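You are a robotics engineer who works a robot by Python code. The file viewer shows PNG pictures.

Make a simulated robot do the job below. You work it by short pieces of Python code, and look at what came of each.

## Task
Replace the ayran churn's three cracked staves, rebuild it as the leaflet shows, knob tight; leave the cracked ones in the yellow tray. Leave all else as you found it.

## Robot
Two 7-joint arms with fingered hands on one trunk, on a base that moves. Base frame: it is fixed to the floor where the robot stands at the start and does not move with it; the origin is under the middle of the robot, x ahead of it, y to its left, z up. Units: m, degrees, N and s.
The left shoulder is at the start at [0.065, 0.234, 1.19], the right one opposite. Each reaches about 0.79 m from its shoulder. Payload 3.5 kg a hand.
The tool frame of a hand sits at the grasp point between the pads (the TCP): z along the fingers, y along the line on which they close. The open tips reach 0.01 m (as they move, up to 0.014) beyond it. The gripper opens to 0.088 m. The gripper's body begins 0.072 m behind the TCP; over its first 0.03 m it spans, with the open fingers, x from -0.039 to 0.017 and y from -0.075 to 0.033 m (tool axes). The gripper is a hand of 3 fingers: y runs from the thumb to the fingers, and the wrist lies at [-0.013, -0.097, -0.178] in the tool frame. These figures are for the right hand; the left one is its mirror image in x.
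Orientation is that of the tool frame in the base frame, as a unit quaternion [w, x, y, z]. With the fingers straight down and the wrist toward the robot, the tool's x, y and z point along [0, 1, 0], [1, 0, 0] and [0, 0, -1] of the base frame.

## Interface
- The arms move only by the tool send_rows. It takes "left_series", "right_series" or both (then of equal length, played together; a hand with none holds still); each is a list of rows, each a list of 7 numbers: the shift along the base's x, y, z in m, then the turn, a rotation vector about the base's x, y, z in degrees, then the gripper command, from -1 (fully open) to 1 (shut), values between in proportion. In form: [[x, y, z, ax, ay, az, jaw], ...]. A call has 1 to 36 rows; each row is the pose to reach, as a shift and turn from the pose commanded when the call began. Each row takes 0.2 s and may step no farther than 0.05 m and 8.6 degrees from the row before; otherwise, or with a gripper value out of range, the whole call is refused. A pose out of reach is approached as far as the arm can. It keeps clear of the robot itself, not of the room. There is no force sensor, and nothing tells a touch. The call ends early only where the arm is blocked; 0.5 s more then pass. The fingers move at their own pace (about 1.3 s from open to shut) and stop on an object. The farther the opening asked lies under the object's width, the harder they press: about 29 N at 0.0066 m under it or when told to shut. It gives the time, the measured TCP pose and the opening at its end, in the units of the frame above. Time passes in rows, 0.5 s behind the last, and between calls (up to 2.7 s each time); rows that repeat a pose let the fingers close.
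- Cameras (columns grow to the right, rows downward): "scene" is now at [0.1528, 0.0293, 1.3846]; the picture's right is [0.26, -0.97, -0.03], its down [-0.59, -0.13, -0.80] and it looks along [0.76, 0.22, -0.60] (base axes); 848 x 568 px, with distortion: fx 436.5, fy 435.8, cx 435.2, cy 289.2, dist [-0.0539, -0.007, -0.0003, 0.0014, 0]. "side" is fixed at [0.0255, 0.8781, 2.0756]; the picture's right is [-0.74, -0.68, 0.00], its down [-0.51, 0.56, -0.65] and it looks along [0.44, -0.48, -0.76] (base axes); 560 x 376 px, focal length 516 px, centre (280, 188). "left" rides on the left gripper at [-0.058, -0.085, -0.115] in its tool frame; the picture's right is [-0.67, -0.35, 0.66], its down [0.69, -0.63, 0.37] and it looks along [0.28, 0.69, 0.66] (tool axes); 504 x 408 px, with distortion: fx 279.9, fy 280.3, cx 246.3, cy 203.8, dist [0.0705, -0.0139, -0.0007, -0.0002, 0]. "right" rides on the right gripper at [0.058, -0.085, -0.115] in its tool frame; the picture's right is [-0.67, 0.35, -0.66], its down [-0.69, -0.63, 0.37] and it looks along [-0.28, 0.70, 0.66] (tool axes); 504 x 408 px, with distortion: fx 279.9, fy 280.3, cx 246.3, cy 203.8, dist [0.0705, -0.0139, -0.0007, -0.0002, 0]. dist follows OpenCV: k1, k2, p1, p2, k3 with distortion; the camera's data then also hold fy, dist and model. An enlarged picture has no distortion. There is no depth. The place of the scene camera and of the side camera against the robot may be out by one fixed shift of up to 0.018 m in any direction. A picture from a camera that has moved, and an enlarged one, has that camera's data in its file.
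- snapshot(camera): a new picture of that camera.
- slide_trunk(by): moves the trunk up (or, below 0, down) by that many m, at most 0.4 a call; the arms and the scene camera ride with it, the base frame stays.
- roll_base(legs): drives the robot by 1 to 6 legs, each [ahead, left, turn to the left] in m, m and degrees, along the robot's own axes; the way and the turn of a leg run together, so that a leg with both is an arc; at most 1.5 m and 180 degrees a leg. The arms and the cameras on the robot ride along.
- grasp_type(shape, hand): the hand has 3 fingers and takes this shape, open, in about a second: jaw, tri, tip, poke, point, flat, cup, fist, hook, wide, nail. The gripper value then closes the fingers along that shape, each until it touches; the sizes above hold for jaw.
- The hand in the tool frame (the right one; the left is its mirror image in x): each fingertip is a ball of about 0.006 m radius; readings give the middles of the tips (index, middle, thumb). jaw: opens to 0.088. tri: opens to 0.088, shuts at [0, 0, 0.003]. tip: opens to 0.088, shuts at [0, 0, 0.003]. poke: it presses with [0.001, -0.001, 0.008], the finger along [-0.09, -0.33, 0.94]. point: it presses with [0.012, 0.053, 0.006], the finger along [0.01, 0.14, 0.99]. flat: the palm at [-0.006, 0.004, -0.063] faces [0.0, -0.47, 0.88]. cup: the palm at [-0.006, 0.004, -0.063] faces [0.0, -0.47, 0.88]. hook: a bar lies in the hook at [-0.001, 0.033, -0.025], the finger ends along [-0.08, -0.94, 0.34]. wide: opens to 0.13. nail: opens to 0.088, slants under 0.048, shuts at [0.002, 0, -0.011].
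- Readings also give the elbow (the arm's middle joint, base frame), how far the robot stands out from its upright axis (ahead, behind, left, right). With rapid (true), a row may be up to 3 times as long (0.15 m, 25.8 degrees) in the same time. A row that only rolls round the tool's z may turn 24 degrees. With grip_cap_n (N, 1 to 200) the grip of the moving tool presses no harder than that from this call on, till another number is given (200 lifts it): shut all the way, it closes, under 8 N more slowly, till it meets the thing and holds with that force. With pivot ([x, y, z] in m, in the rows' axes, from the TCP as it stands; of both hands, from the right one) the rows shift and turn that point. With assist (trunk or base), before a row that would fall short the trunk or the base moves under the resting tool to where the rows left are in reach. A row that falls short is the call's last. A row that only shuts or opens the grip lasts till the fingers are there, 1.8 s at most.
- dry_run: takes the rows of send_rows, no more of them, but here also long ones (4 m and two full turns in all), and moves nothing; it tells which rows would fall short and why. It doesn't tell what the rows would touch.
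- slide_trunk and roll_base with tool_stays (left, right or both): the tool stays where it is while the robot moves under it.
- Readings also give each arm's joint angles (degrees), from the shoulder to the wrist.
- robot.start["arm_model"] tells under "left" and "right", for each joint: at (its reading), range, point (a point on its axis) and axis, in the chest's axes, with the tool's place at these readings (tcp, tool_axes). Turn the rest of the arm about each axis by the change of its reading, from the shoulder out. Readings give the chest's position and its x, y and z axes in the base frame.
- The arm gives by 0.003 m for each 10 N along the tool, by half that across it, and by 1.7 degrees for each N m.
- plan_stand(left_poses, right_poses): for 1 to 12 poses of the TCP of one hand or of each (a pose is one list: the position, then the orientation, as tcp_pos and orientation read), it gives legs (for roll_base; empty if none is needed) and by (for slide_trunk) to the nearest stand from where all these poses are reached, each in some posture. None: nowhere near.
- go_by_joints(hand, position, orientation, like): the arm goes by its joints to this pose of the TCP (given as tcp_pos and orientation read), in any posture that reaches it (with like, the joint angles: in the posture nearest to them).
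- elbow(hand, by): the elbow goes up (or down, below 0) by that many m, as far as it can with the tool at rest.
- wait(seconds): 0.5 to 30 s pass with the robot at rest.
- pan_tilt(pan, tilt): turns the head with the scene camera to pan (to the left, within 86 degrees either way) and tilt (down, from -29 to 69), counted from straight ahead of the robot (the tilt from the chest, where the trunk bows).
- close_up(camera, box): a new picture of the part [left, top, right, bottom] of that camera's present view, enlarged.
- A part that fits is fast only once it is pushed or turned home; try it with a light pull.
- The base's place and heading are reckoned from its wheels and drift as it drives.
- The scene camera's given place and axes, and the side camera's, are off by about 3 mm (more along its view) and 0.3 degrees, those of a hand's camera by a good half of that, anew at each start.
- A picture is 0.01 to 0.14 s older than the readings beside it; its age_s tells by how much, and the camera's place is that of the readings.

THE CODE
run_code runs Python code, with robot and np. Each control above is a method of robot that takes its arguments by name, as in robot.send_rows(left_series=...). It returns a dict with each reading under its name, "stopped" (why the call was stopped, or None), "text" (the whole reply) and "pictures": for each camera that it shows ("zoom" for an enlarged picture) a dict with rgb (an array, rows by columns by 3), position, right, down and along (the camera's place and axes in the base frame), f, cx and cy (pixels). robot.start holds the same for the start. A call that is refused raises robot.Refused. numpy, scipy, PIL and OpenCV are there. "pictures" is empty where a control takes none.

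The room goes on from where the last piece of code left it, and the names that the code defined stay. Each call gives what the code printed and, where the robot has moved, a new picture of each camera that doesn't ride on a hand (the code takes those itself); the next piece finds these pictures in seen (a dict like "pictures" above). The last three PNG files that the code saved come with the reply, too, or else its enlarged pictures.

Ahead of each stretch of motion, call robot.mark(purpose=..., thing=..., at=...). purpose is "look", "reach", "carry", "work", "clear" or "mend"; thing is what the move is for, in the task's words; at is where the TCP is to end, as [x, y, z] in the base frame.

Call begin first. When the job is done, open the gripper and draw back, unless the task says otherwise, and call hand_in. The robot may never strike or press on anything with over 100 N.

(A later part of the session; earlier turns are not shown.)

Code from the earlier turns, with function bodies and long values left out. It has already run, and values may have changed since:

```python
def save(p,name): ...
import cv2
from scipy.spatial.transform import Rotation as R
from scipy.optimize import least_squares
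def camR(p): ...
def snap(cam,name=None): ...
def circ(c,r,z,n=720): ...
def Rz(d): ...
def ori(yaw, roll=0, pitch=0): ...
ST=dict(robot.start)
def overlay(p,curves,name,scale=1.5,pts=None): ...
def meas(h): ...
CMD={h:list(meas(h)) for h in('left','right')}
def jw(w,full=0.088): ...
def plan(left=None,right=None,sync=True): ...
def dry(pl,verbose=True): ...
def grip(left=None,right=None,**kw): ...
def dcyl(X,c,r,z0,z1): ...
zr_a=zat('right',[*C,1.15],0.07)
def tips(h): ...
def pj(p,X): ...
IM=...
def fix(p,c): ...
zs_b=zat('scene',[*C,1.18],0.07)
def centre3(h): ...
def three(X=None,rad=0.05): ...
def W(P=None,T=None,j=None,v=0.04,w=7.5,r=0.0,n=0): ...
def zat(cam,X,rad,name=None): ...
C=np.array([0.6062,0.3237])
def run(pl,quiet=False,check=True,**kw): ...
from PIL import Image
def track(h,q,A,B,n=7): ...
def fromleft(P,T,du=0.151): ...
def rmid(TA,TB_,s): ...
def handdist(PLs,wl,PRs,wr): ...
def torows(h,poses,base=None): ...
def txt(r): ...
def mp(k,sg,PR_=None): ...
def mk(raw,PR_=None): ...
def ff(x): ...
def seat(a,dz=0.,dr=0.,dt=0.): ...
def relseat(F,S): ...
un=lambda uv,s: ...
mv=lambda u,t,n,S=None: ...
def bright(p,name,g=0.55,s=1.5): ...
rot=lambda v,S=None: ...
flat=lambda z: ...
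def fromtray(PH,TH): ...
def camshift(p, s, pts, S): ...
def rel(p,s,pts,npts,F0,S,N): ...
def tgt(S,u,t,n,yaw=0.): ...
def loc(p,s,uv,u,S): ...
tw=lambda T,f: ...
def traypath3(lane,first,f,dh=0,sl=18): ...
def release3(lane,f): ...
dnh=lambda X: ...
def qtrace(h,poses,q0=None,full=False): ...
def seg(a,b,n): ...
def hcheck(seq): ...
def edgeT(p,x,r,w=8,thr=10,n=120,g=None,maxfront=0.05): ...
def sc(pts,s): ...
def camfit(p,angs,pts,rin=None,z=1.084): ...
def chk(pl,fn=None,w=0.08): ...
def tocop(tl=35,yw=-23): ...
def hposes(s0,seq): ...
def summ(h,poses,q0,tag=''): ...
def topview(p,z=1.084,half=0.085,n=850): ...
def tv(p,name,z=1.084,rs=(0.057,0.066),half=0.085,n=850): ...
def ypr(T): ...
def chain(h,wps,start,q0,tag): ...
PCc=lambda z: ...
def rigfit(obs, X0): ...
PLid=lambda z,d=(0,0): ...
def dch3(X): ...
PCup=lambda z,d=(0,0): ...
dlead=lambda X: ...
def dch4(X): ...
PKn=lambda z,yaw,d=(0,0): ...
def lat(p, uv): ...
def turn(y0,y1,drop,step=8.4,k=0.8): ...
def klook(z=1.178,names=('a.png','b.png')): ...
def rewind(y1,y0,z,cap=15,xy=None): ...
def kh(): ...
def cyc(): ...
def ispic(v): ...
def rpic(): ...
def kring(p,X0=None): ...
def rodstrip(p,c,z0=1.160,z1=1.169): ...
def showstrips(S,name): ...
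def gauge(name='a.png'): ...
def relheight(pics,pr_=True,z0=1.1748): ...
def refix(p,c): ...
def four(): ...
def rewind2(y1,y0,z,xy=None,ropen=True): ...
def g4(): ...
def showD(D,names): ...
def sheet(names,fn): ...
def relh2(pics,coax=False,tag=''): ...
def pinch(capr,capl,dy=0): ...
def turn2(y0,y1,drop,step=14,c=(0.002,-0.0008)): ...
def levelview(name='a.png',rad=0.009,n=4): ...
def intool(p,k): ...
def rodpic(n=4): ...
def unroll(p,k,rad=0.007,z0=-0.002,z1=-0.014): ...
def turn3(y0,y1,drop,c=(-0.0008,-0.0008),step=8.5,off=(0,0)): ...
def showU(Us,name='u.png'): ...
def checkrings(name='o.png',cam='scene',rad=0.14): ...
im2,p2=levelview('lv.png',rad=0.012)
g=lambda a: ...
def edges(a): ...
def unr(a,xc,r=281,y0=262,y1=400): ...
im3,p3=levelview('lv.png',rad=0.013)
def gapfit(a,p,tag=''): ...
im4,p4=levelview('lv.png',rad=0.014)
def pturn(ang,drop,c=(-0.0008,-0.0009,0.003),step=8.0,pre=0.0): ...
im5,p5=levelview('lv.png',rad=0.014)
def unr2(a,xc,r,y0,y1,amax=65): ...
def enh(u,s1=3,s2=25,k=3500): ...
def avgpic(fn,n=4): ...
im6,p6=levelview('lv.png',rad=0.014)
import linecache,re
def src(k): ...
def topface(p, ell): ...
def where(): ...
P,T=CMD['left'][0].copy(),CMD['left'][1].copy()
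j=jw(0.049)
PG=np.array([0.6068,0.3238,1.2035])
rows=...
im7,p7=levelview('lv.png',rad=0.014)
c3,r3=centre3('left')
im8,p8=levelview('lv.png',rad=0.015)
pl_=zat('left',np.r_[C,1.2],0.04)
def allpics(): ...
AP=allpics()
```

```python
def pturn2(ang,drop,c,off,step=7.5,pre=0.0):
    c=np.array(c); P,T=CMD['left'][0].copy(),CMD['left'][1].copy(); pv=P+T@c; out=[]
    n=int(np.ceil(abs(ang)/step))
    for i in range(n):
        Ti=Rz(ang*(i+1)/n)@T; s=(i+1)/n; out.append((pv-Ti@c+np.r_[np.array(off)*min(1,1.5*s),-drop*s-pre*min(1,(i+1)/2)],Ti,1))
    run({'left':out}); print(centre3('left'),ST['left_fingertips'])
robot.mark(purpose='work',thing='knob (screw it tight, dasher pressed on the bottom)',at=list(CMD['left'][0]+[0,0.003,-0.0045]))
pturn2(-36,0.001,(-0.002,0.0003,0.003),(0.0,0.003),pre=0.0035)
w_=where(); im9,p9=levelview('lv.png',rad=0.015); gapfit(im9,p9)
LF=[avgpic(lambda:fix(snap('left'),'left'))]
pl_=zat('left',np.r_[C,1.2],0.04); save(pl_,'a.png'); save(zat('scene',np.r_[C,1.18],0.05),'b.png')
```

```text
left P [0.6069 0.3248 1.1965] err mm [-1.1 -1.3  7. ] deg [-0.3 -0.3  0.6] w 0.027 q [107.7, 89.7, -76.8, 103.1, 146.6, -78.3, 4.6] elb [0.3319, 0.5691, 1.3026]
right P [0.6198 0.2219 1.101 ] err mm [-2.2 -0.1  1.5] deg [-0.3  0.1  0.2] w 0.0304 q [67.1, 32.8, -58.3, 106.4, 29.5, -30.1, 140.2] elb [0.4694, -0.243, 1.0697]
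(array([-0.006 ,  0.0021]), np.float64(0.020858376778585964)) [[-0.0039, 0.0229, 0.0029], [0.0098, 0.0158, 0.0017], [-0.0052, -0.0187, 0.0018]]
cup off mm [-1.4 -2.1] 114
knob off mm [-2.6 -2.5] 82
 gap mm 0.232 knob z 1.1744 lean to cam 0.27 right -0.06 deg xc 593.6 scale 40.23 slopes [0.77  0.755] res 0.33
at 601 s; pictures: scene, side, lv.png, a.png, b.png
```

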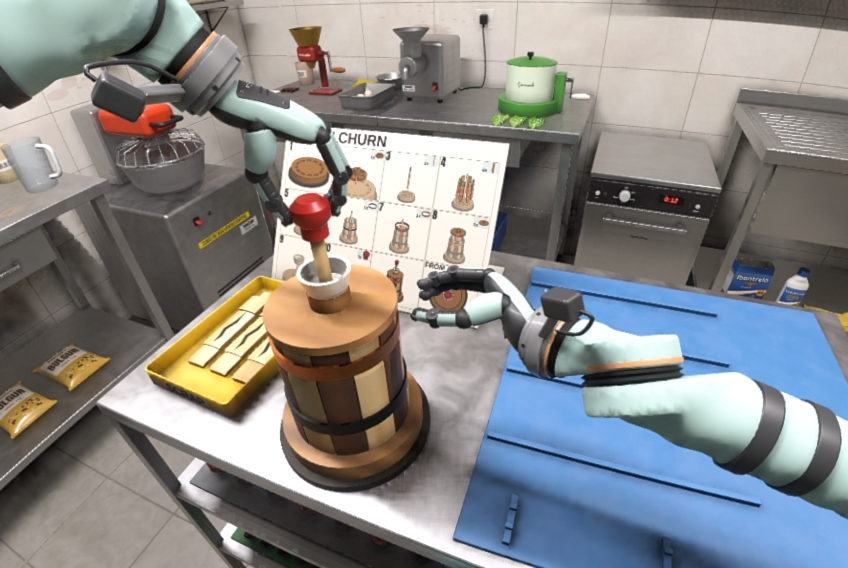

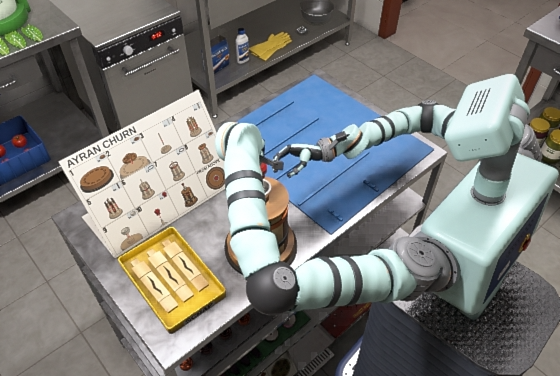

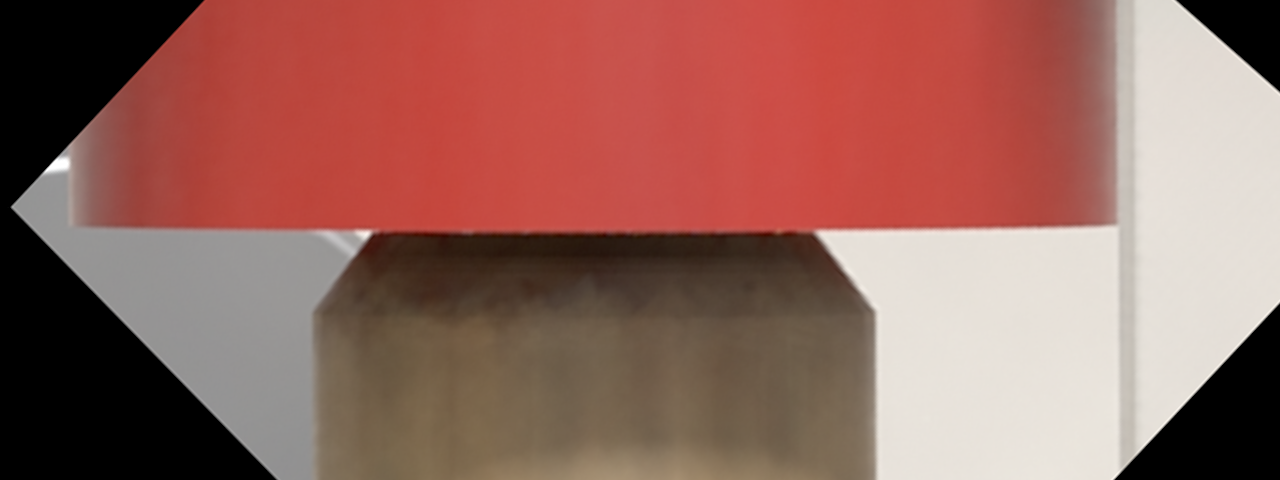

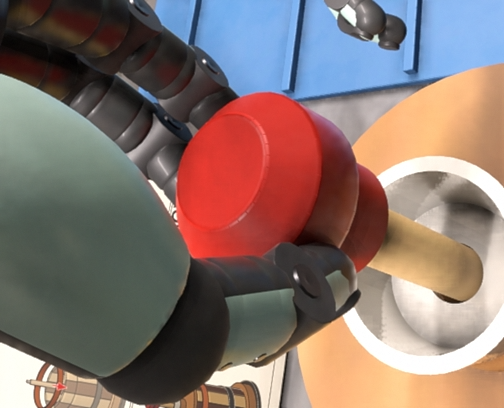

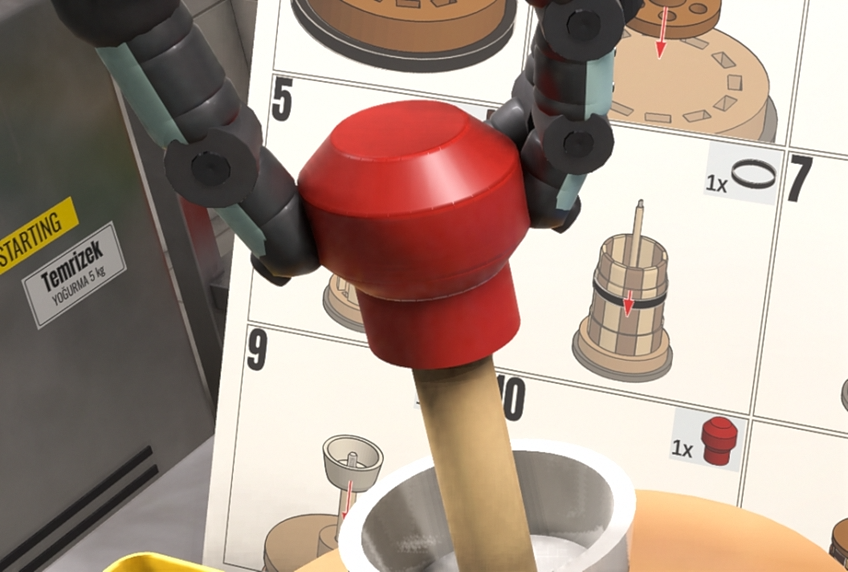

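```python
P,T=CMD['left'][0].copy(),CMD['left'][1].copy()
robot.mark(purpose='clear',thing='knob (ease off and let go)',at=list(P+[0,0,0.012]))
j=jw(0.052)
run({'left':[(P+[0,0,0.0035],T,1),(P+[0,0,0.0068],T,1),(P+[0,0,0.0068],T,j)]})
LF.append(avgpic(lambda:fix(snap('left'),'left')))
a,b=[cv2.cvtColor(np.clip(p['rgb'],0,255).astype('uint8'),cv2.COLOR_RGB2GRAY) for p in LF]
pts=cv2.goodFeaturesToTrack(a,600,0.01,5); q,st,er=cv2.calcOpticalFlowPyrLK(a,b,pts,None,winSize=(17,17),maxLevel=3)
vis=np.clip(LF[0]['rgb'],0,255).astype('uint8').copy(); vis=cv2.resize(vis,None,fx=2,fy=2)
for u,v,s in zip(pts[:,0],q[:,0],st[:,0]):
    if s: cv2.line(vis,tuple((u*2).astype(int)),tuple((u*2+(v-u)*10).astype(int)),(0,255,0),1); cv2.circle(vis,tuple((u*2).astype(int)),2,(255,0,255),-1)
Image.fromarray(vis).save('a.png')
w_=where(); im10,p10=levelview('lv.png',rad=0.015); gapfit(im10,p10); relh2(four())
print(LF[0]['position'],LF[1]['position'])
```

```text
left P [0.6068 0.326  1.1954] err mm [-1.2 -0.1 -0.9] deg [ 0.1 -0.2 -0. ] w 0.0508 q [107.9, 89.7, -76.7, 103.2, 146.8, -79.0, 4.8] elb [0.3268, 0.5678, 1.3067]
right P [0.6199 0.2239 1.1011] err mm [-2.1  1.9  1.6] deg [-0.4  0.2  0.1] w 0.0304 q [67.1, 32.8, -58.2, 106.6, 29.5, -30.3, 140.3] elb [0.4694, -0.243, 1.0697]
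cup off mm [-0.9 -0.5] 117
knob off mm [-0.8  0.5] 81
 gap mm 0.299 knob z 1.1744 lean to cam 0.30 right 0.02 deg xc 618.1 scale 39.73 slopes [0.746 0.748] res 0.34
 knob - cup mm [ 0.07  1.04 40.  ] radii [26.89 12.56 27.22 68.39 26.84 12.74 27.16 12.79] 0.036
[0.5105 0.3618 1.3107] [0.511  0.3647 1.3111]
at 603 s; pictures: scene, side, a.png, lv.png
```

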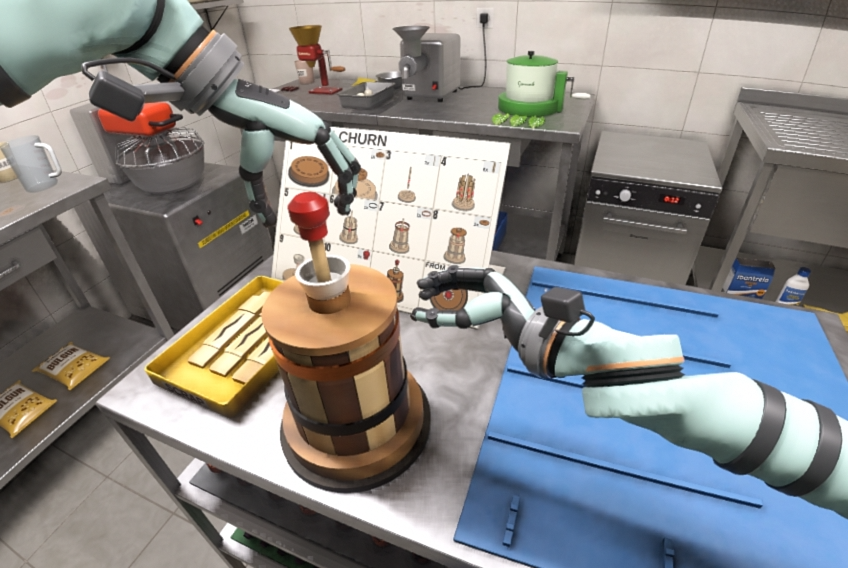

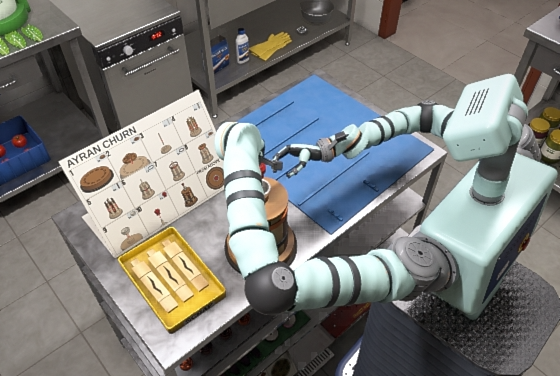

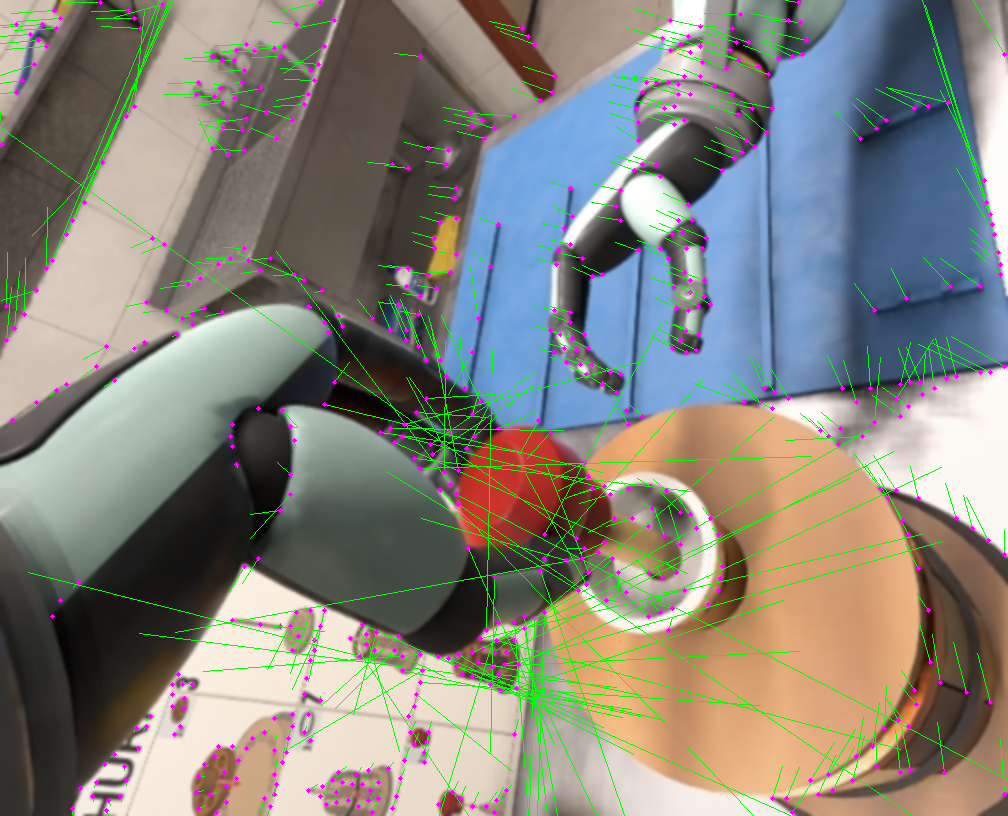

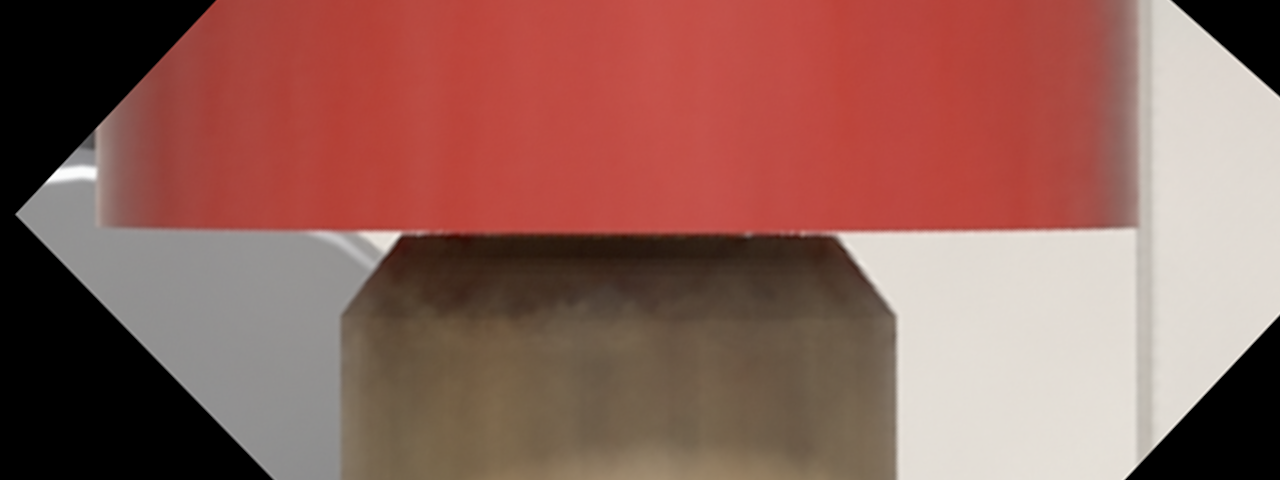

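```python
p0=LF[0]; print({k:v for k,v in p0.items() if k not in('rgb',)})
Kc=np.array([[279.9,0,246.3],[0,280.3,203.8],[0,0,1]]); Dc=np.array([0.0705,-0.0139,-0.0007,-0.0002,0])
qb,st2,_=cv2.calcOpticalFlowPyrLK(b,a,q,None,winSize=(17,17),maxLevel=3)
ok=(st[:,0]>0)&(np.linalg.norm(qb-pts,axis=2)[:,0]<0.15)&(np.linalg.norm(q-pts,axis=2)[:,0]<6)
u0=cv2.undistortPoints(pts[ok],Kc,Dc)[:,0]; u1=cv2.undistortPoints(q[ok],Kc,Dc)[:,0]; px=pts[ok][:,0]
M=np.array([p0['right'],p0['down'],p0['along']]); d0=np.c_[u0,np.ones(len(u0))]@M; pos=np.array(p0['position'])
far=(px[:,0]<235)&(px[:,1]<150); mat=((px[:,0]>420)&(px[:,1]<190))|((px[:,0]>235)&(px[:,0]<265)&(px[:,1]>90)&(px[:,1]<170)); leaf=(px[:,1]>345)&(px[:,0]<250)
t=np.where(far,1.7/np.linalg.norm(d0,axis=1),np.where(mat,(0.86-pos[2])/d0[:,2],0.42/np.linalg.norm(d0,axis=1))); m=far|mat|leaf; X=pos+d0*t[:,None]
def f(x):
    Y=(X[m]-pos-x[3:])@R.from_rotvec(x[:3]).as_matrix()@M.T; return ((Y[:,:2]/Y[:,2:]-u1[m])*280).ravel()
s=least_squares(f,np.zeros(6),loss='cauchy',f_scale=0.2,x_scale=.001); print(m.sum(),'rot deg',np.degrees(s.x[:3]).round(2),'shift mm',(s.x[3:]*1000).round(1),'res',np.median(np.abs(s.fun)).round(2))
gs=[]
for rad in(0.0125,0.0133,0.0141,0.015,0.016,0.017):
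    i_,p_=levelview('lv.png',rad=rad,n=2); gs.append(gapfit(i_,p_))
print(np.mean(gs),np.std(gs))
```

```text
{'position': array([0.5105, 0.3618, 1.3107]), 'right': array([-0.7437, -0.0966, -0.6614]), 'down': array([ 0.2119,  0.9044, -0.3704]), 'along': array([ 0.634 , -0.4157, -0.6521]), 'f': 279.9, 'cx': 246.3, 'cy': 203.8, 'fy': 280.3, 'dist': array([ 0.0705, -0.0139, -0.0007, -0.0002,  0.    ]), 'model': 'radial', 'age_s': 0.031}
160 rot deg [ 0.37  0.07 -0.39] shift mm [ 0.9  1.4 -0.2] res 0.11
 gap mm 0.288 knob z 1.1744 lean to cam 0.24 right 0.00 deg xc 617.6 scale 39.71 slopes [0.749 0.747] res 0.28
 gap mm 0.288 knob z 1.1744 lean to cam 0.25 right 0.04 deg xc 618.3 scale 39.74 slopes [0.75  0.744] res 0.32
 gap mm 0.294 knob z 1.1744 lean to cam 0.28 right -0.01 deg xc 617.7 scale 39.70 slopes [0.75  0.743] res 0.31
 gap mm 0.302 knob z 1.1744 lean to cam 0.31 right 0.02 deg xc 618.1 scale 39.73 slopes [0.745 0.747] res 0.34
 gap mm 0.313 knob z 1.1744 lean to cam 0.34 right -0.12 deg xc 616.2 scale 39.71 slopes [0.747 0.741] res 0.37
 gap mm 0.315 knob z 1.1744 lean to cam 0.39 right -0.10 deg xc 616.7 scale 39.69 slopes [0.751 0.742] res 0.38
0.30001043212982487 0.010770794742603213
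at 603 s; pictures: lv.png
```

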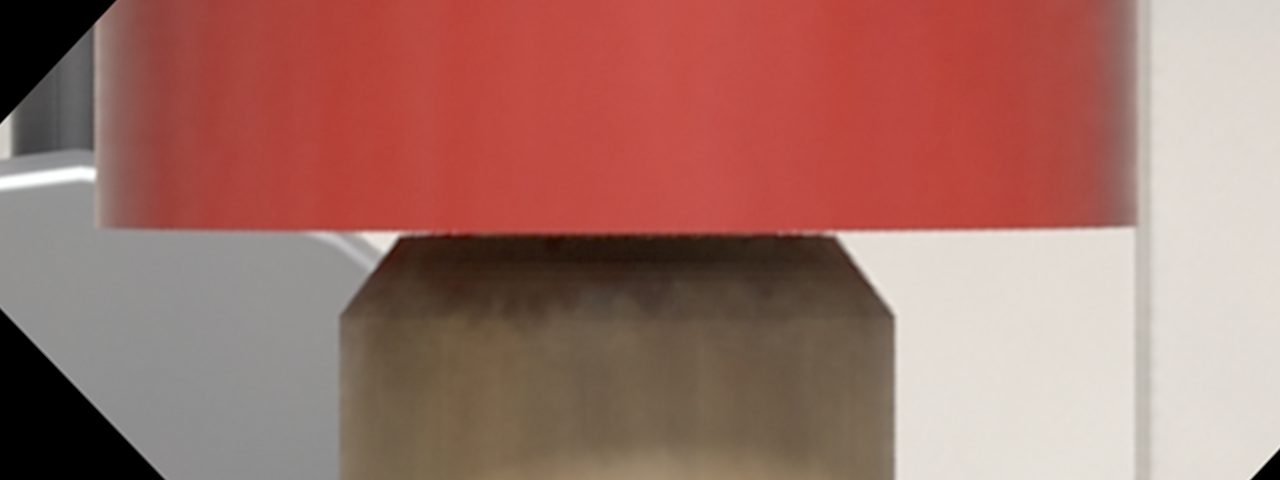

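```python
def gapfit2(a,p,tag=''):
    L=a[...,2].astype(float); Rd=a[...,0].astype(float)-a[...,1]; red=Rd>45
    yb=np.where(red[:,560:720].mean(1)>0.5)[0].max()
    def half(s,i,w=7):
        lo=np.median(s[i-w-3:i-w]); hi=np.median(s[i+w:i+w+3]); return i-w-0.5+np.sum((hi-s[i-w:i+w])/(hi-lo))
    def sil(y):
        s=L[y]; d=np.gradient(cv2.GaussianBlur(L[y:y+1],(0,0),1.5)[0]); ok=cv2.erode((a[y:y+1].sum(2)>5).astype('uint8'),np.ones((1,15)))[0]>0; d=d*ok
        i=700+np.argmax(d[700:1100]); j=230+np.argmin(d[230:600]); return half(s,j),half(s,i)
    ys=np.arange(yb+14,min(yb+150,470)); E=np.array([sil(y) for y in ys]); cor=[]
    for k,sg in((0,1),(1,-1)):
        f=lambda x:x[0]+x[2]*(ys-x[1])+sg*0.75*np.maximum(x[1]-ys,0)-E[:,k]
        s=least_squares(f,[E[-1,k],yb+70,0],loss='cauchy',f_scale=0.5); cor.append(s.x)
    xc=(cor[0][0]+cor[1][0])/2; yc=(cor[0][1]+cor[1][1])/2; sc=(cor[1][0]-cor[0][0])/14.0; P=[]
    for x in np.arange(int(xc-510),int(xc+510),3):
        if x<3 or x>1275 or abs(x-xc)<260: continue
        s=L[:,x-1:x+2].mean(1); d=np.gradient(cv2.GaussianBlur(s[None],(0,0),1.5)[0]); i=yb-45+np.argmax(d[yb-45:yb+20])
        if a[i-12,x].sum()>5 and a[i+12,x].sum()>5: P.append((x,half(s,i,5)))
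    P=np.array(P); d0=np.linalg.norm(p['position'][:2]-C)*40000; ycam=(1.180-p['position'][2])*40000
    def rim(x):
        ph=np.linspace(-1.52,1.52,600); r=13.0*sc; X=r*np.sin(ph); D=r*np.cos(ph); k=d0/(d0-D)
        return np.interp(P[:,0],xc+X*k,ycam+(x[0]+D*x[1]+X*x[2]-ycam)*k)-P[:,1]
    s=least_squares(rim,[yb-10,0.02,0],loss='cauchy',f_scale=0.4,x_scale=[1,.002,.002])
    print(tag,'gap %.3f'%((yc-s.x[0])/sc-2.0),'lean %.2f'%np.degrees(s.x[1]),'res %.2f'%np.median(np.abs(s.fun)))
for t,a_,p_ in(('im2 free-ish',im2,p2),('im3',im3,p3),('im4 4N',im4,p4),('im5 12N',im5,p5),('im6 16N',im6,p6),('im7 free',im7,p7),('im8 24N',im8,p8),('im9 24N',im9,p9),('im10 free',im10,p10)): gapfit2(a_,p_,t)
```

```text
im2 free-ish gap 0.197 lean 3.07 res 0.07
im3 gap 0.208 lean 1.12 res 0.09
im4 4N gap 0.199 lean -0.29 res 0.07
im5 12N gap 0.183 lean -0.01 res 0.07
im6 16N gap 0.209 lean -0.04 res 0.06
im7 free gap 0.201 lean -0.07 res 0.08
im8 24N gap 0.193 lean -0.06 res 0.09
im9 24N gap 0.181 lean -0.12 res 0.06
im10 free gap 0.241 lean -0.04 res 0.09
at 603 s; pictures: none, as the robot has not moved
```

```python
for rad in(0.0125,0.0133,0.0141,0.015,0.016):
    i_,p_=levelview('lv.png',rad=rad,n=3); gapfit2(i_,p_,str(rad))
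def crop(a,xc,y): return cv2.resize(g(a)[int(y)-25:int(y)+105,int(xc)+100:int(xc)+540],None,fx=2.5,fy=2.5,interpolation=cv2.INTER_CUBIC)
g=lambda a:(255*(np.clip(a,0,255)/255)**0.7).astype('uint8')
Image.fromarray(np.vstack([crop(im7,663.5,204),crop(im9,593.6,224),crop(im10,618.1,224)])).save('cmp.png')
```

```text
0.0125 gap 0.250 lean -0.01 res 0.06
0.0133 gap 0.243 lean -0.03 res 0.08
0.0141 gap 0.239 lean -0.04 res 0.09
0.015 gap 0.241 lean -0.04 res 0.09
0.016 gap 0.247 lean -0.05 res 0.08
at 603 s; pictures: lv.png, cmp.png
```

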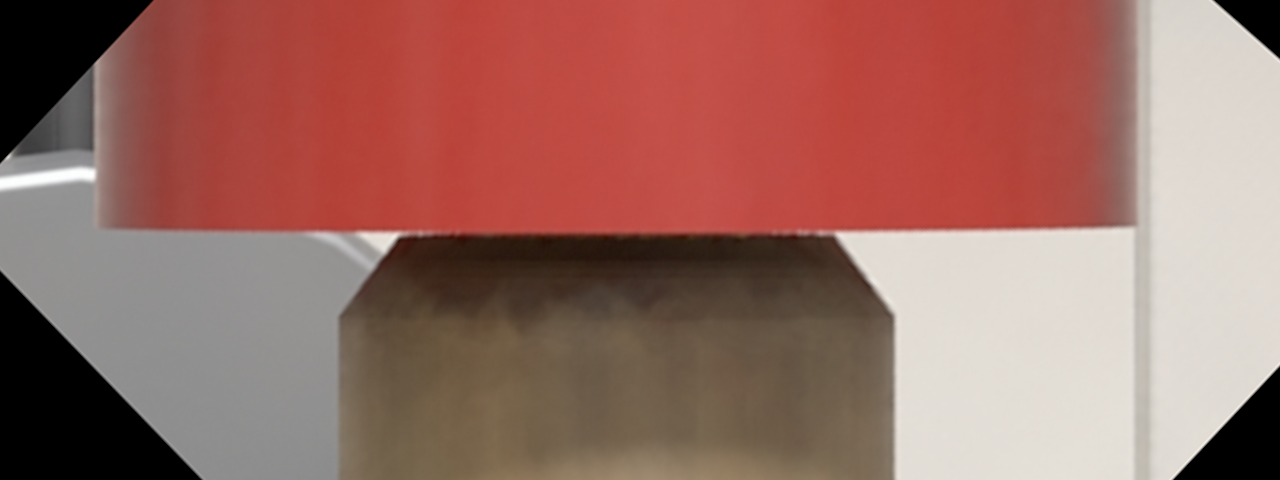

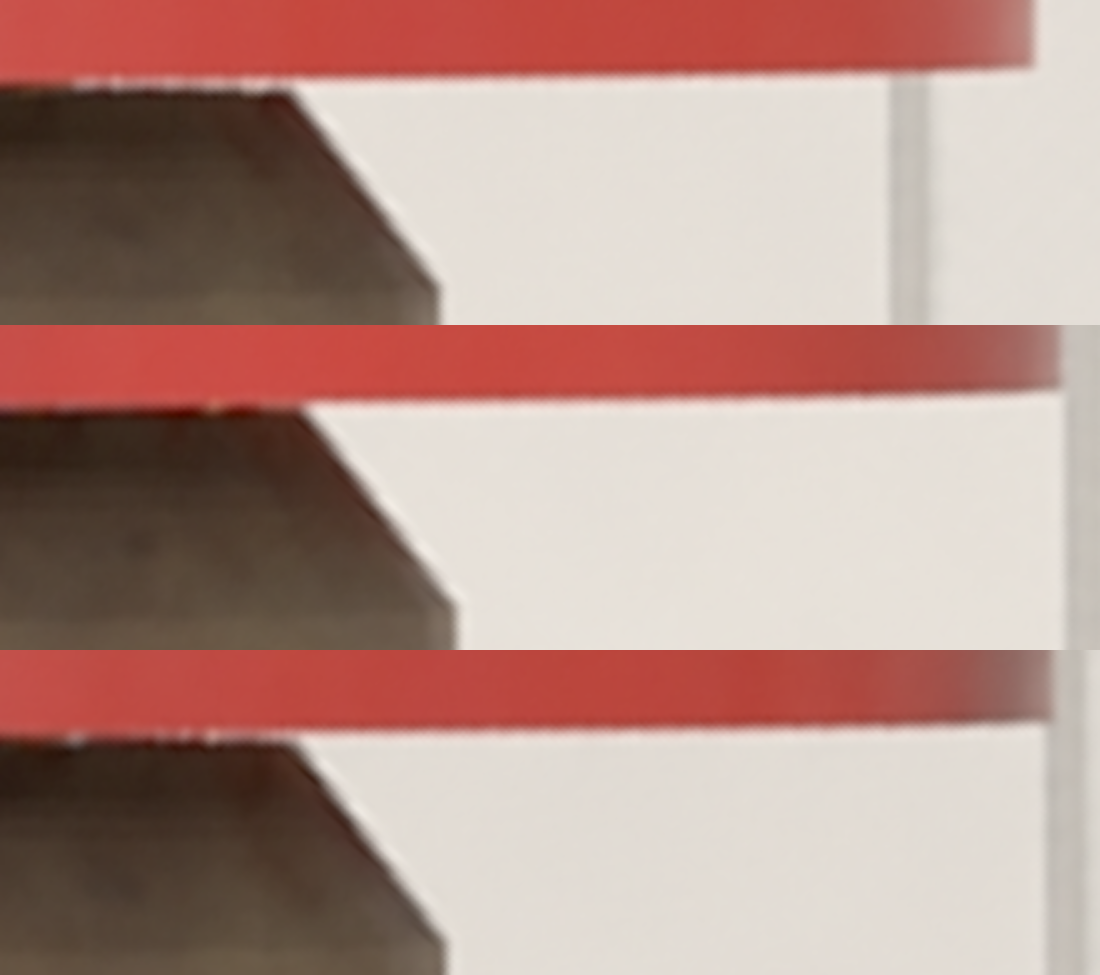

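```python
def gapfit3(a,p,tag='',ch=2,gam=1.0):
    L=(a[...,ch].astype(float).clip(0)/255)**gam*255; Rd=a[...,0].astype(float)-a[...,1]; red=Rd>45
    yb=np.where(red[:,560:720].mean(1)>0.5)[0].max()
    def half(s,i,w=7):
        lo=np.median(s[i-w-3:i-w]); hi=np.median(s[i+w:i+w+3]); return i-w-0.5+np.sum((hi-s[i-w:i+w])/(hi-lo))
    def sil(y):
        s=L[y]; d=np.gradient(cv2.GaussianBlur(L[y:y+1],(0,0),1.5)[0]); ok=cv2.erode((a[y:y+1].sum(2)>5).astype('uint8'),np.ones((1,15)))[0]>0; d=d*ok
        i=700+np.argmax(d[700:1100]); j=230+np.argmin(d[230:600]); return half(s,j),half(s,i)
    ys=np.arange(yb+14,yb+70); E=np.array([sil(y) for y in ys])
    # only the two chamfer lines: the height at which they are a set width apart
    xl=np.median(E[:,0]+0.75*ys); xr=np.median(E[:,1]-0.75*ys); xc=(xl+xr)/2; P=[]
    ends=[]
    for y in range(yb-60,yb-25):
        s=L[y]; r_=np.where(Rd[y]>25)[0]; d=np.gradient(cv2.GaussianBlur(L[y:y+1],(0,0),1.5)[0]); i=int(xc)+480+np.argmax(d[int(xc)+480:int(xc)+545]); ends.append(i-xc)
    ys2=np.arange(yb+100,min(yb+150,470)); E2=np.array([sil(y) for y in ys2]); sc=np.median(E2[:,1]-E2[:,0])/14
    ycl=(xl-np.median(E2[:,0]))/0.75; ycr=(np.median(E2[:,1])-xr)/0.75
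    rim=[]
    for sg in(-1,1):
        v=[]
        for x in (xc+sg*np.arange(300,500,4)).astype(int):
            if x<3 or x>1275: continue
            s=L[:,x-1:x+2].mean(1); d=np.gradient(cv2.GaussianBlur(s[None],(0,0),1.5)[0]); i=yb-45+np.argmax(d[yb-45:yb+20])
            if a[i-12,x].sum()>5: v.append((np.sqrt(1-((x-xc)/(13*sc))**2),half(s,i,5)))
        v=np.array(v); rim.append(least_squares(lambda x:x[0]+x[1]*v[:,0]-v[:,1],[yb,0],loss='cauchy',f_scale=0.3).x)
    print(tag,'sc %.2f'%sc,'L %.3f R %.3f'%((ycl-rim[0][0])/sc-2,(ycr-rim[1][0])/sc-2),'b',np.round([rim[0][1],rim[1][1]],1),'knob half',np.median(ends)/sc)
for gam in(1.0,2.2):
  for t,a_,p_ in(('im2 free-ish',im2,p2),('im3',im3,p3),('im4 4N',im4,p4),('im5 12N',im5,p5),('im6 16N',im6,p6),('im7 free',im7,p7),('im8 24N',im8,p8),('im9 24N',im9,p9),('im10 free',im10,p10)): gapfit3(a_,p_,t,2,gam)
```

```text
im2 free-ish sc 40.04 L 0.283 R -0.027 b [35.2 21.6] knob half 13.213265756345514
im3 sc 39.73 L 0.144 R 0.188 b [13.7 13.3] knob half 13.097563714604886
im4 4N sc 39.43 L 0.131 R 0.234 b [1.4 3.2] knob half 13.064799025645975
im5 12N sc 39.94 L 0.137 R 0.190 b [4.8 6.3] knob half 13.066819795218777
im6 16N sc 39.48 L 0.178 R 0.176 b [4.8 5.6] knob half 13.095607044850436
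im7 free sc 39.19 L 0.144 R 0.228 b [3.6 5.3] knob half 13.080179179360007
im8 24N sc 40.03 L 0.160 R 0.184 b [4.9 6.5] knob half 13.094107456130939
im9 24N sc 40.02 L 0.104 R 0.175 b [5.1 5.8] knob half 13.074996871653369
im10 free sc 39.68 L 0.240 R 0.221 b [5.6 4.9] knob half 13.103687316645455
im2 free-ish sc 40.14 L 0.294 R -0.043 b [36.6 22. ] knob half 13.178475602158816
im3 sc 39.84 L 0.130 R 0.173 b [14.1 14. ] knob half 13.085321572239646
im4 4N sc 39.53 L 0.118 R 0.212 b [2.1 3.5] knob half 13.030314075812603
im5 12N sc 40.05 L 0.124 R 0.165 b [5.6 6.6] knob half 13.053808494098126
im6 16N sc 39.56 L 0.161 R 0.153 b [5.4 6.1] knob half 13.06534237019559
im7 free sc 39.28 L 0.127 R 0.207 b [4.5 5.8] knob half 13.076558214811739
im8 24N sc 40.11 L 0.143 R 0.155 b [5.5 6.8] knob half 13.086283420606003
im9 24N sc 40.14 L 0.091 R 0.147 b [5.8 6.1] knob half 13.032995802990273
im10 free sc 39.75 L 0.222 R 0.195 b [6.2 5.3] knob half 13.100662279189516
at 603 s; pictures: none, as the robot has not moved
```

```python
allsrc=[src(f'code{i}') for i in range(300) if f'code{i}' in linecache.cache]
def lastassign(nm):
    b=nm.split('[')[0]; r_=re.compile(r'(^|[\s;,(])'+re.escape(b)+r'\s*(=[^=]|,\s*\w+\s*=[^=]|\.append)')
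    return [i for i,s in enumerate(allsrc) if r_.search(s)]
for nm,p in AP:
    la=lastassign(nm)
    if la and max(la)<=26:
        pos=np.array(p['position']); d=np.r_[C,1.16]-pos; uv=pj(p,np.r_[C,1.16])[0]; H,W_=np.asarray(p['rgb']).shape[:2]
        if 0<uv[0]<W_ and 0<uv[1]<H: print(nm,la,np.round(pos,3),'px/mm',round(p['f']/np.linalg.norm(d)/1000,2),uv.round())
print(np.round(fix(snap('scene'),'scene')['position'],4))
for i,s in enumerate(allsrc):
    if 'relh2(' in s and i<285: print(i,[l for l in s.split('\n') if 'relh2(' in l][-1][:260])
```

```text
z4 [3] [0.026 0.878 2.076] px/mm 1.14 [259.  91.]
z6 [3] [0.026 0.878 2.076] px/mm 0.94 [113. 252.]
z7 [4] [0.153 0.029 1.385] px/mm 4.34 [354. 351.]
D0 [5] [0.026 0.878 2.076] px/mm 0.42 [257. 184.]
L0 [6] [0.283 0.304 1.457] px/mm 0.64 [292. 150.]
zl1 [7] [0.283 0.304 1.457] px/mm 1.69 [130. 103.]
zl2 [7] [0.283 0.304 1.457] px/mm 1.35 [ 77. 301.]
Z4 [9] [0.025 0.886 2.061] px/mm 1.15 [263.  76.]
Z6 [9] [0.025 0.886 2.061] px/mm 0.94 [117. 239.]
z15 [14] [0.026 0.878 2.076] px/mm 0.71 [56. 56.]
Z15 [15] [0.025 0.886 2.061] px/mm 0.71 [59. 47.]
ST['pictures']['scene'] [16] [0.153 0.029 1.385] px/mm 0.75 [307. 187.]
ST['pictures']['left'] [16] [0.283 0.304 1.457] px/mm 0.64 [292. 150.]
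ST['pictures']['side'] [16] [0.026 0.878 2.076] px/mm 0.42 [257. 184.]
L1 [17] [0.423 0.384 1.458] px/mm 0.79 [402. 160.]
Ra [21] [0.516 0.079 1.251] px/mm 1.01 [135. 289.]
zr_a [22] [0.516 0.079 1.251] px/mm 3.04 [222. 195.]
zl_b [22, 25] [0.512 0.366 1.318] px/mm 3.02 [312. 228.]
zr_b [22, 25] [0.522 0.217 1.234] px/mm 3.35 [271. 230.]
zs_b [22, 25] [0.296 0.119 1.373] px/mm 3.86 [449. 365.]
IM[0][1] [24] [0.519 0.369 1.352] px/mm 2.87 [280. 208.]
IM[1][1] [24] [0.524 0.176 1.227] px/mm 3.09 [225. 195.]
IM[2][1] [24] [0.423 0.384 1.458] px/mm 2.24 [247. 173.]
IM[3][1] [24] [0.294 0.11  1.384] px/mm 2.96 [429. 366.]
IM[4][1] [24] [0.294 0.111 1.384] px/mm 2.8 [409. 258.]
zs_k0 [26] [0.296 0.119 1.373] px/mm 3.86 [449. 365.]
zs_k1 [26] [0.296 0.12  1.373] px/mm 3.86 [450. 363.]
[0.2945 0.1185 1.3763]
260 for i in range(4): relh2([P4[i]],True,'now coax %d'%i)
261 turn(Y0,Y1,0.0014); gauge('b.png'); P4=four(); relh2(P4); relh2([P4[0],P4[2]]); save(zat('scene',np.r_[C,1.17],0.035),'c.png')
262 P4=four(); relh2(P4); relh2([P4[0],P4[3]]); relh2([P4[0],P4[2]]); gauge('a.png')
263 gauge('a.png'); P4=four(); relh2(P4)
264 turn2(Y0,Y1,0.0014); gauge('b.png'); P4=four(); relh2(P4); relh2([P4[0],P4[2]]); save(zat('scene',np.r_[C,1.17],0.035),'c.png')
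265 try: relh2(P4); relh2([P4[0],P4[2]])
266 P4=four(); relh2(P4); relh2([P4[0],P4[2]]); relh2([P4[0],P4[1],P4[2]]); gauge('a.png')
269 try: relh2(P4)
284 pics=four(); relh2(pics)
at 603 s; pictures: none, as the robot has not moved
```

```python
print([ (a[0]) for a in IM])
def toolfrom(p,h):
    sx=-1 if h=='left' else 1
    cur=snap(h); P,T=meas(h); Rc=camR(cur)@T; oc=(cur['position']-P)@T
    Tn=camR(p).T@Rc; U,_,Vt=np.linalg.svd(Tn); Tn=U@Vt
    return np.array(p['position'])-Tn@oc,Tn
PLv,TLv=toolfrom(IM[0][1],'left'); PRv,TRv=toolfrom(zr_a,'right'); print(PLv,TLv.round(3),PRv,TRv.round(3),sep='\n')
pl=plan(left=[W(np.r_[CMD['left'][0][:2],1.222],None,jw(0.056),v=0.012,r=0.006),W(PLv,TLv,jw(0.06),v=0.012)],right=[W(PRv,TRv,jw(0.06),v=0.025)])
print(len(pl['left'])); print(txt(dry(pl,False)))
```

```text
['left', 'right', 'left', 'scene', 'scene']
[0.6103 0.3232 1.2357]
[[ 0.868  0.497 -0.004]
 [ 0.497 -0.868 -0.001]
 [-0.004 -0.001 -1.   ]]
[0.6005 0.1861 1.1777]
[[-0.002  1.    -0.002]
 [ 0.143  0.003  0.99 ]
 [ 0.99   0.002 -0.143]]
4
['every row is in reach']
at 603 s; pictures: scene, side
```

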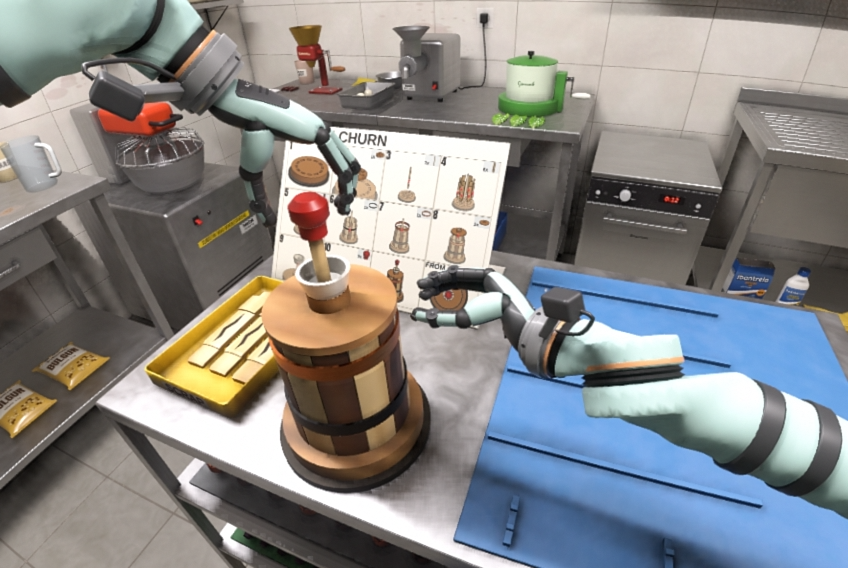

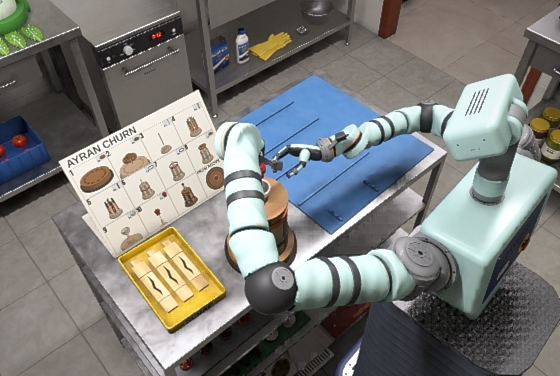

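```python
robot.mark(purpose='clear',thing='churn (both hands draw back)',at=list(PLv))
run(pl)
def same(p0,cam):
    d=np.linalg.norm(np.r_[C,1.16]-p0['position']); H=np.asarray(p0['rgb']).shape[0]
    X=np.array(p0['position'])+d*(np.array(p0['along'])+np.array(p0['right'])*(np.asarray(p0['rgb']).shape[1]/2-p0['cx'])/p0['f']+np.array(p0['down'])*(H/2-p0['cy'])/p0['f'])
    return X,H/2/p0['f']*d
NEW={}
for nm,cam,X,rad,p0 in(('left','left',np.r_[C,1.17],0.07,IM[0][1]),('right','right',np.r_[C,1.15],0.07,zr_a),('scene','scene',np.r_[C,1.17],0.09,zs_b)):
    NEW[nm]=zat(cam,X,rad); print(nm,np.round(NEW[nm]['position']-p0['position'],4),NEW[nm]['f'],p0['f'])
    Image.fromarray(np.hstack([np.asarray(p0['rgb']),np.asarray(NEW[nm]['rgb'])]).astype('uint8')).save({'left':'a.png','right':'b.png','scene':'c.png'}[nm])
old=[fix(IM[0][1],'left'),fix(zr_a,'right'),fix(IM[3][1],'scene')]
relh2(old,tag='start'); relh2([NEW['left'],NEW['right'],NEW['scene']],tag='now')
relh2([old[0],old[1],zs_b],tag='start b')
```

```text
left P [0.6099 0.3234 1.2369] err mm [-0.4  0.2  1.2] deg [-0.1 -0.4  0.3] w 0.0572 q [111.5, 86.1, -74.8, 95.4, 154.1, -88.3, 4.1] elb [0.3438, 0.5565, 1.3117]
right P [0.5991 0.1855 1.1774] err mm [-1.4 -0.6 -0.3] deg [-0.2  0.2  0.3] w 0.0579 q [69.3, 37.5, -48.7, 121.2, 38.9, -53.8, 150.4] elb [0.4711, -0.2593, 1.0949]
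left [-0.0019 -0.0017 -0.0004] 617.8 619.7
right [0.0004 0.0005 0.0031] 833.0 839.3
scene [-0.0013 -0.0012  0.0018] 1302.4 1652.6
start knob - cup mm [ 0.16  0.07 40.12] radii [27.08 12.74 27.33 12.26 26.78 12.44] 0.022
now knob - cup mm [ 0.14  1.   39.89] radii [26.99 12.76 27.19 12.15 26.8  12.29] 0.024
start b knob - cup mm [ 0.3  -0.01 39.83] radii [27.08 12.76 27.12 12.09 26.88 12.72] 0.031
at 605 s; pictures: scene, side, a.png, b.png, c.png
```

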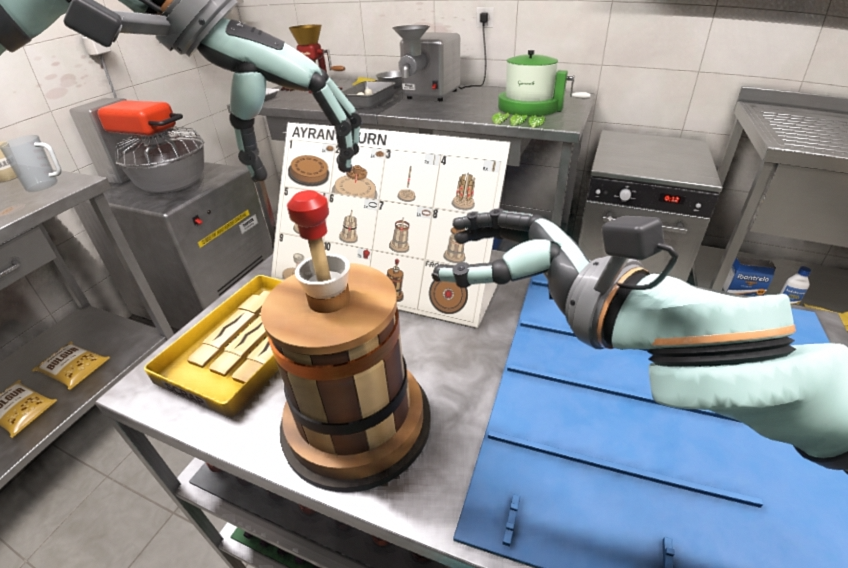

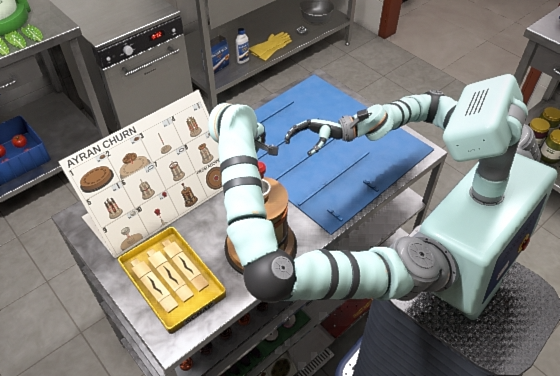

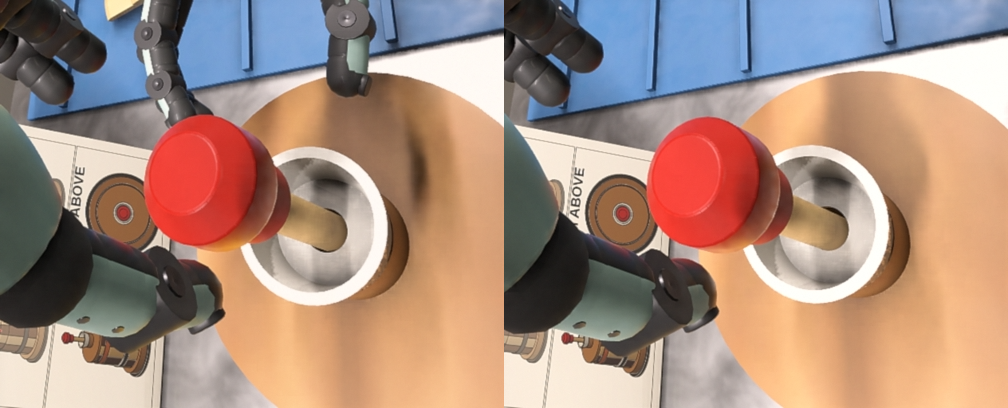

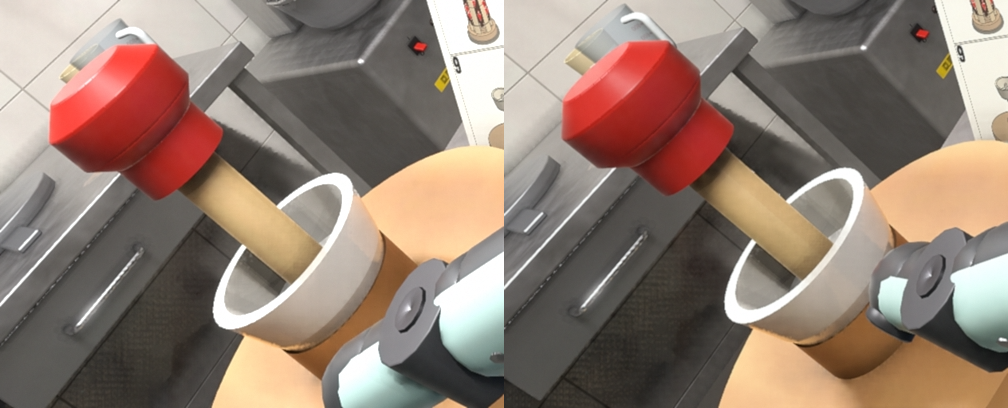

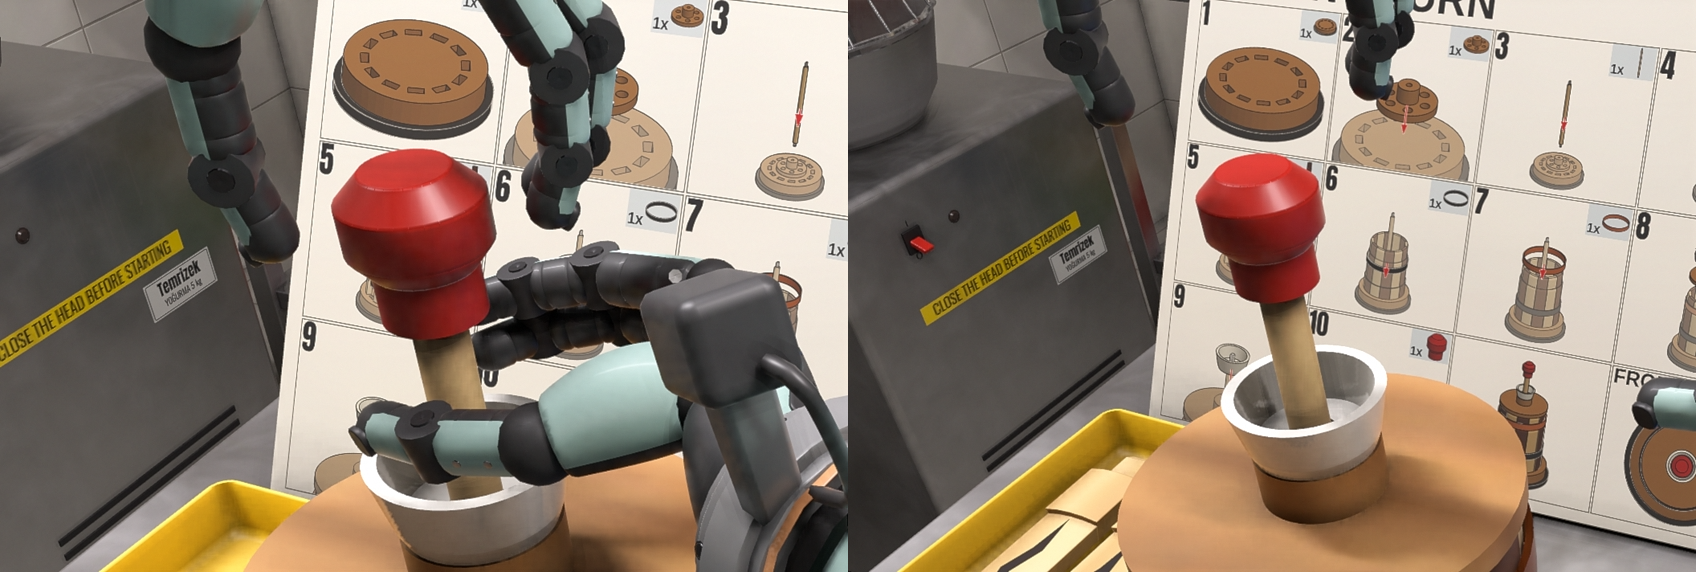

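```python
pl=plan(left=[W([0.605,0.335,1.27],ori(-52),jw(0.075),v=0.03,r=0.02),W([0.53,0.44,1.28],ori(-25),-1,v=0.04)],right=[W([0.54,0.07,1.17],ori(0,72),-1,v=0.035)])
print(len(pl['left'])); chk(pl,lambda X:dcyl(X,C,0.02,1.13,1.213))
robot.mark(purpose='clear',thing='churn (both hands draw back)',at=[0.53,0.44,1.28])
run(pl)
p=zat('scene',np.r_[C,1.02],0.2); overlay(p,[circ(C,0.0695,1.0943,120),circ(C,0.0703,1.065,120),circ(C,0.074,0.978,120),circ(C,0.0269,1.1343,60)],'a.png',1.4)
save(zat('side',[0.62,0.40,0.95],0.3),'b.png'); save(zat('right',np.r_[C,1.03],0.2),'c.png')
```

```text
5
5 ['every row is in reach']
left end [ 123.  109.  -77.  106.  148. -101.   37.] [0.23 0.6  1.3 ] min [ 115.   87.  -77.   94.  148. -101.   11.] max [123. 109. -76. 106. 153. -91.  37.] err 0.0 arm 0.225 hand 0.069
right end [ 65.  65. -43. 142.  54. -52. 148.] [ 0.41 -0.38  1.15] min [ 65.  42. -48. 125.  41. -56. 148.] max [ 68.  65. -43. 142.  54. -52. 150.] err 0.0 arm 0.26 hand 0.2
left P [0.5283 0.441  1.2836] err mm [-1.7  1.   3.6] deg [ 0.1 -0.1  0.1] w 0.0877 q [121.0, 108.5, -73.9, 105.6, 148.9, -102.3, 37.7] elb [0.2296, 0.5963, 1.3017]
right P [0.5389 0.0687 1.1696] err mm [-1.1 -1.3 -0.4] deg [-0.   0.  -0.2] w 0.0881 q [64.5, 65.9, -42.3, 142.0, 54.9, -52.6, 147.7] elb [0.4016, -0.3841, 1.1493]
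at 607 s; pictures: scene, side, a.png, b.png, c.png
```

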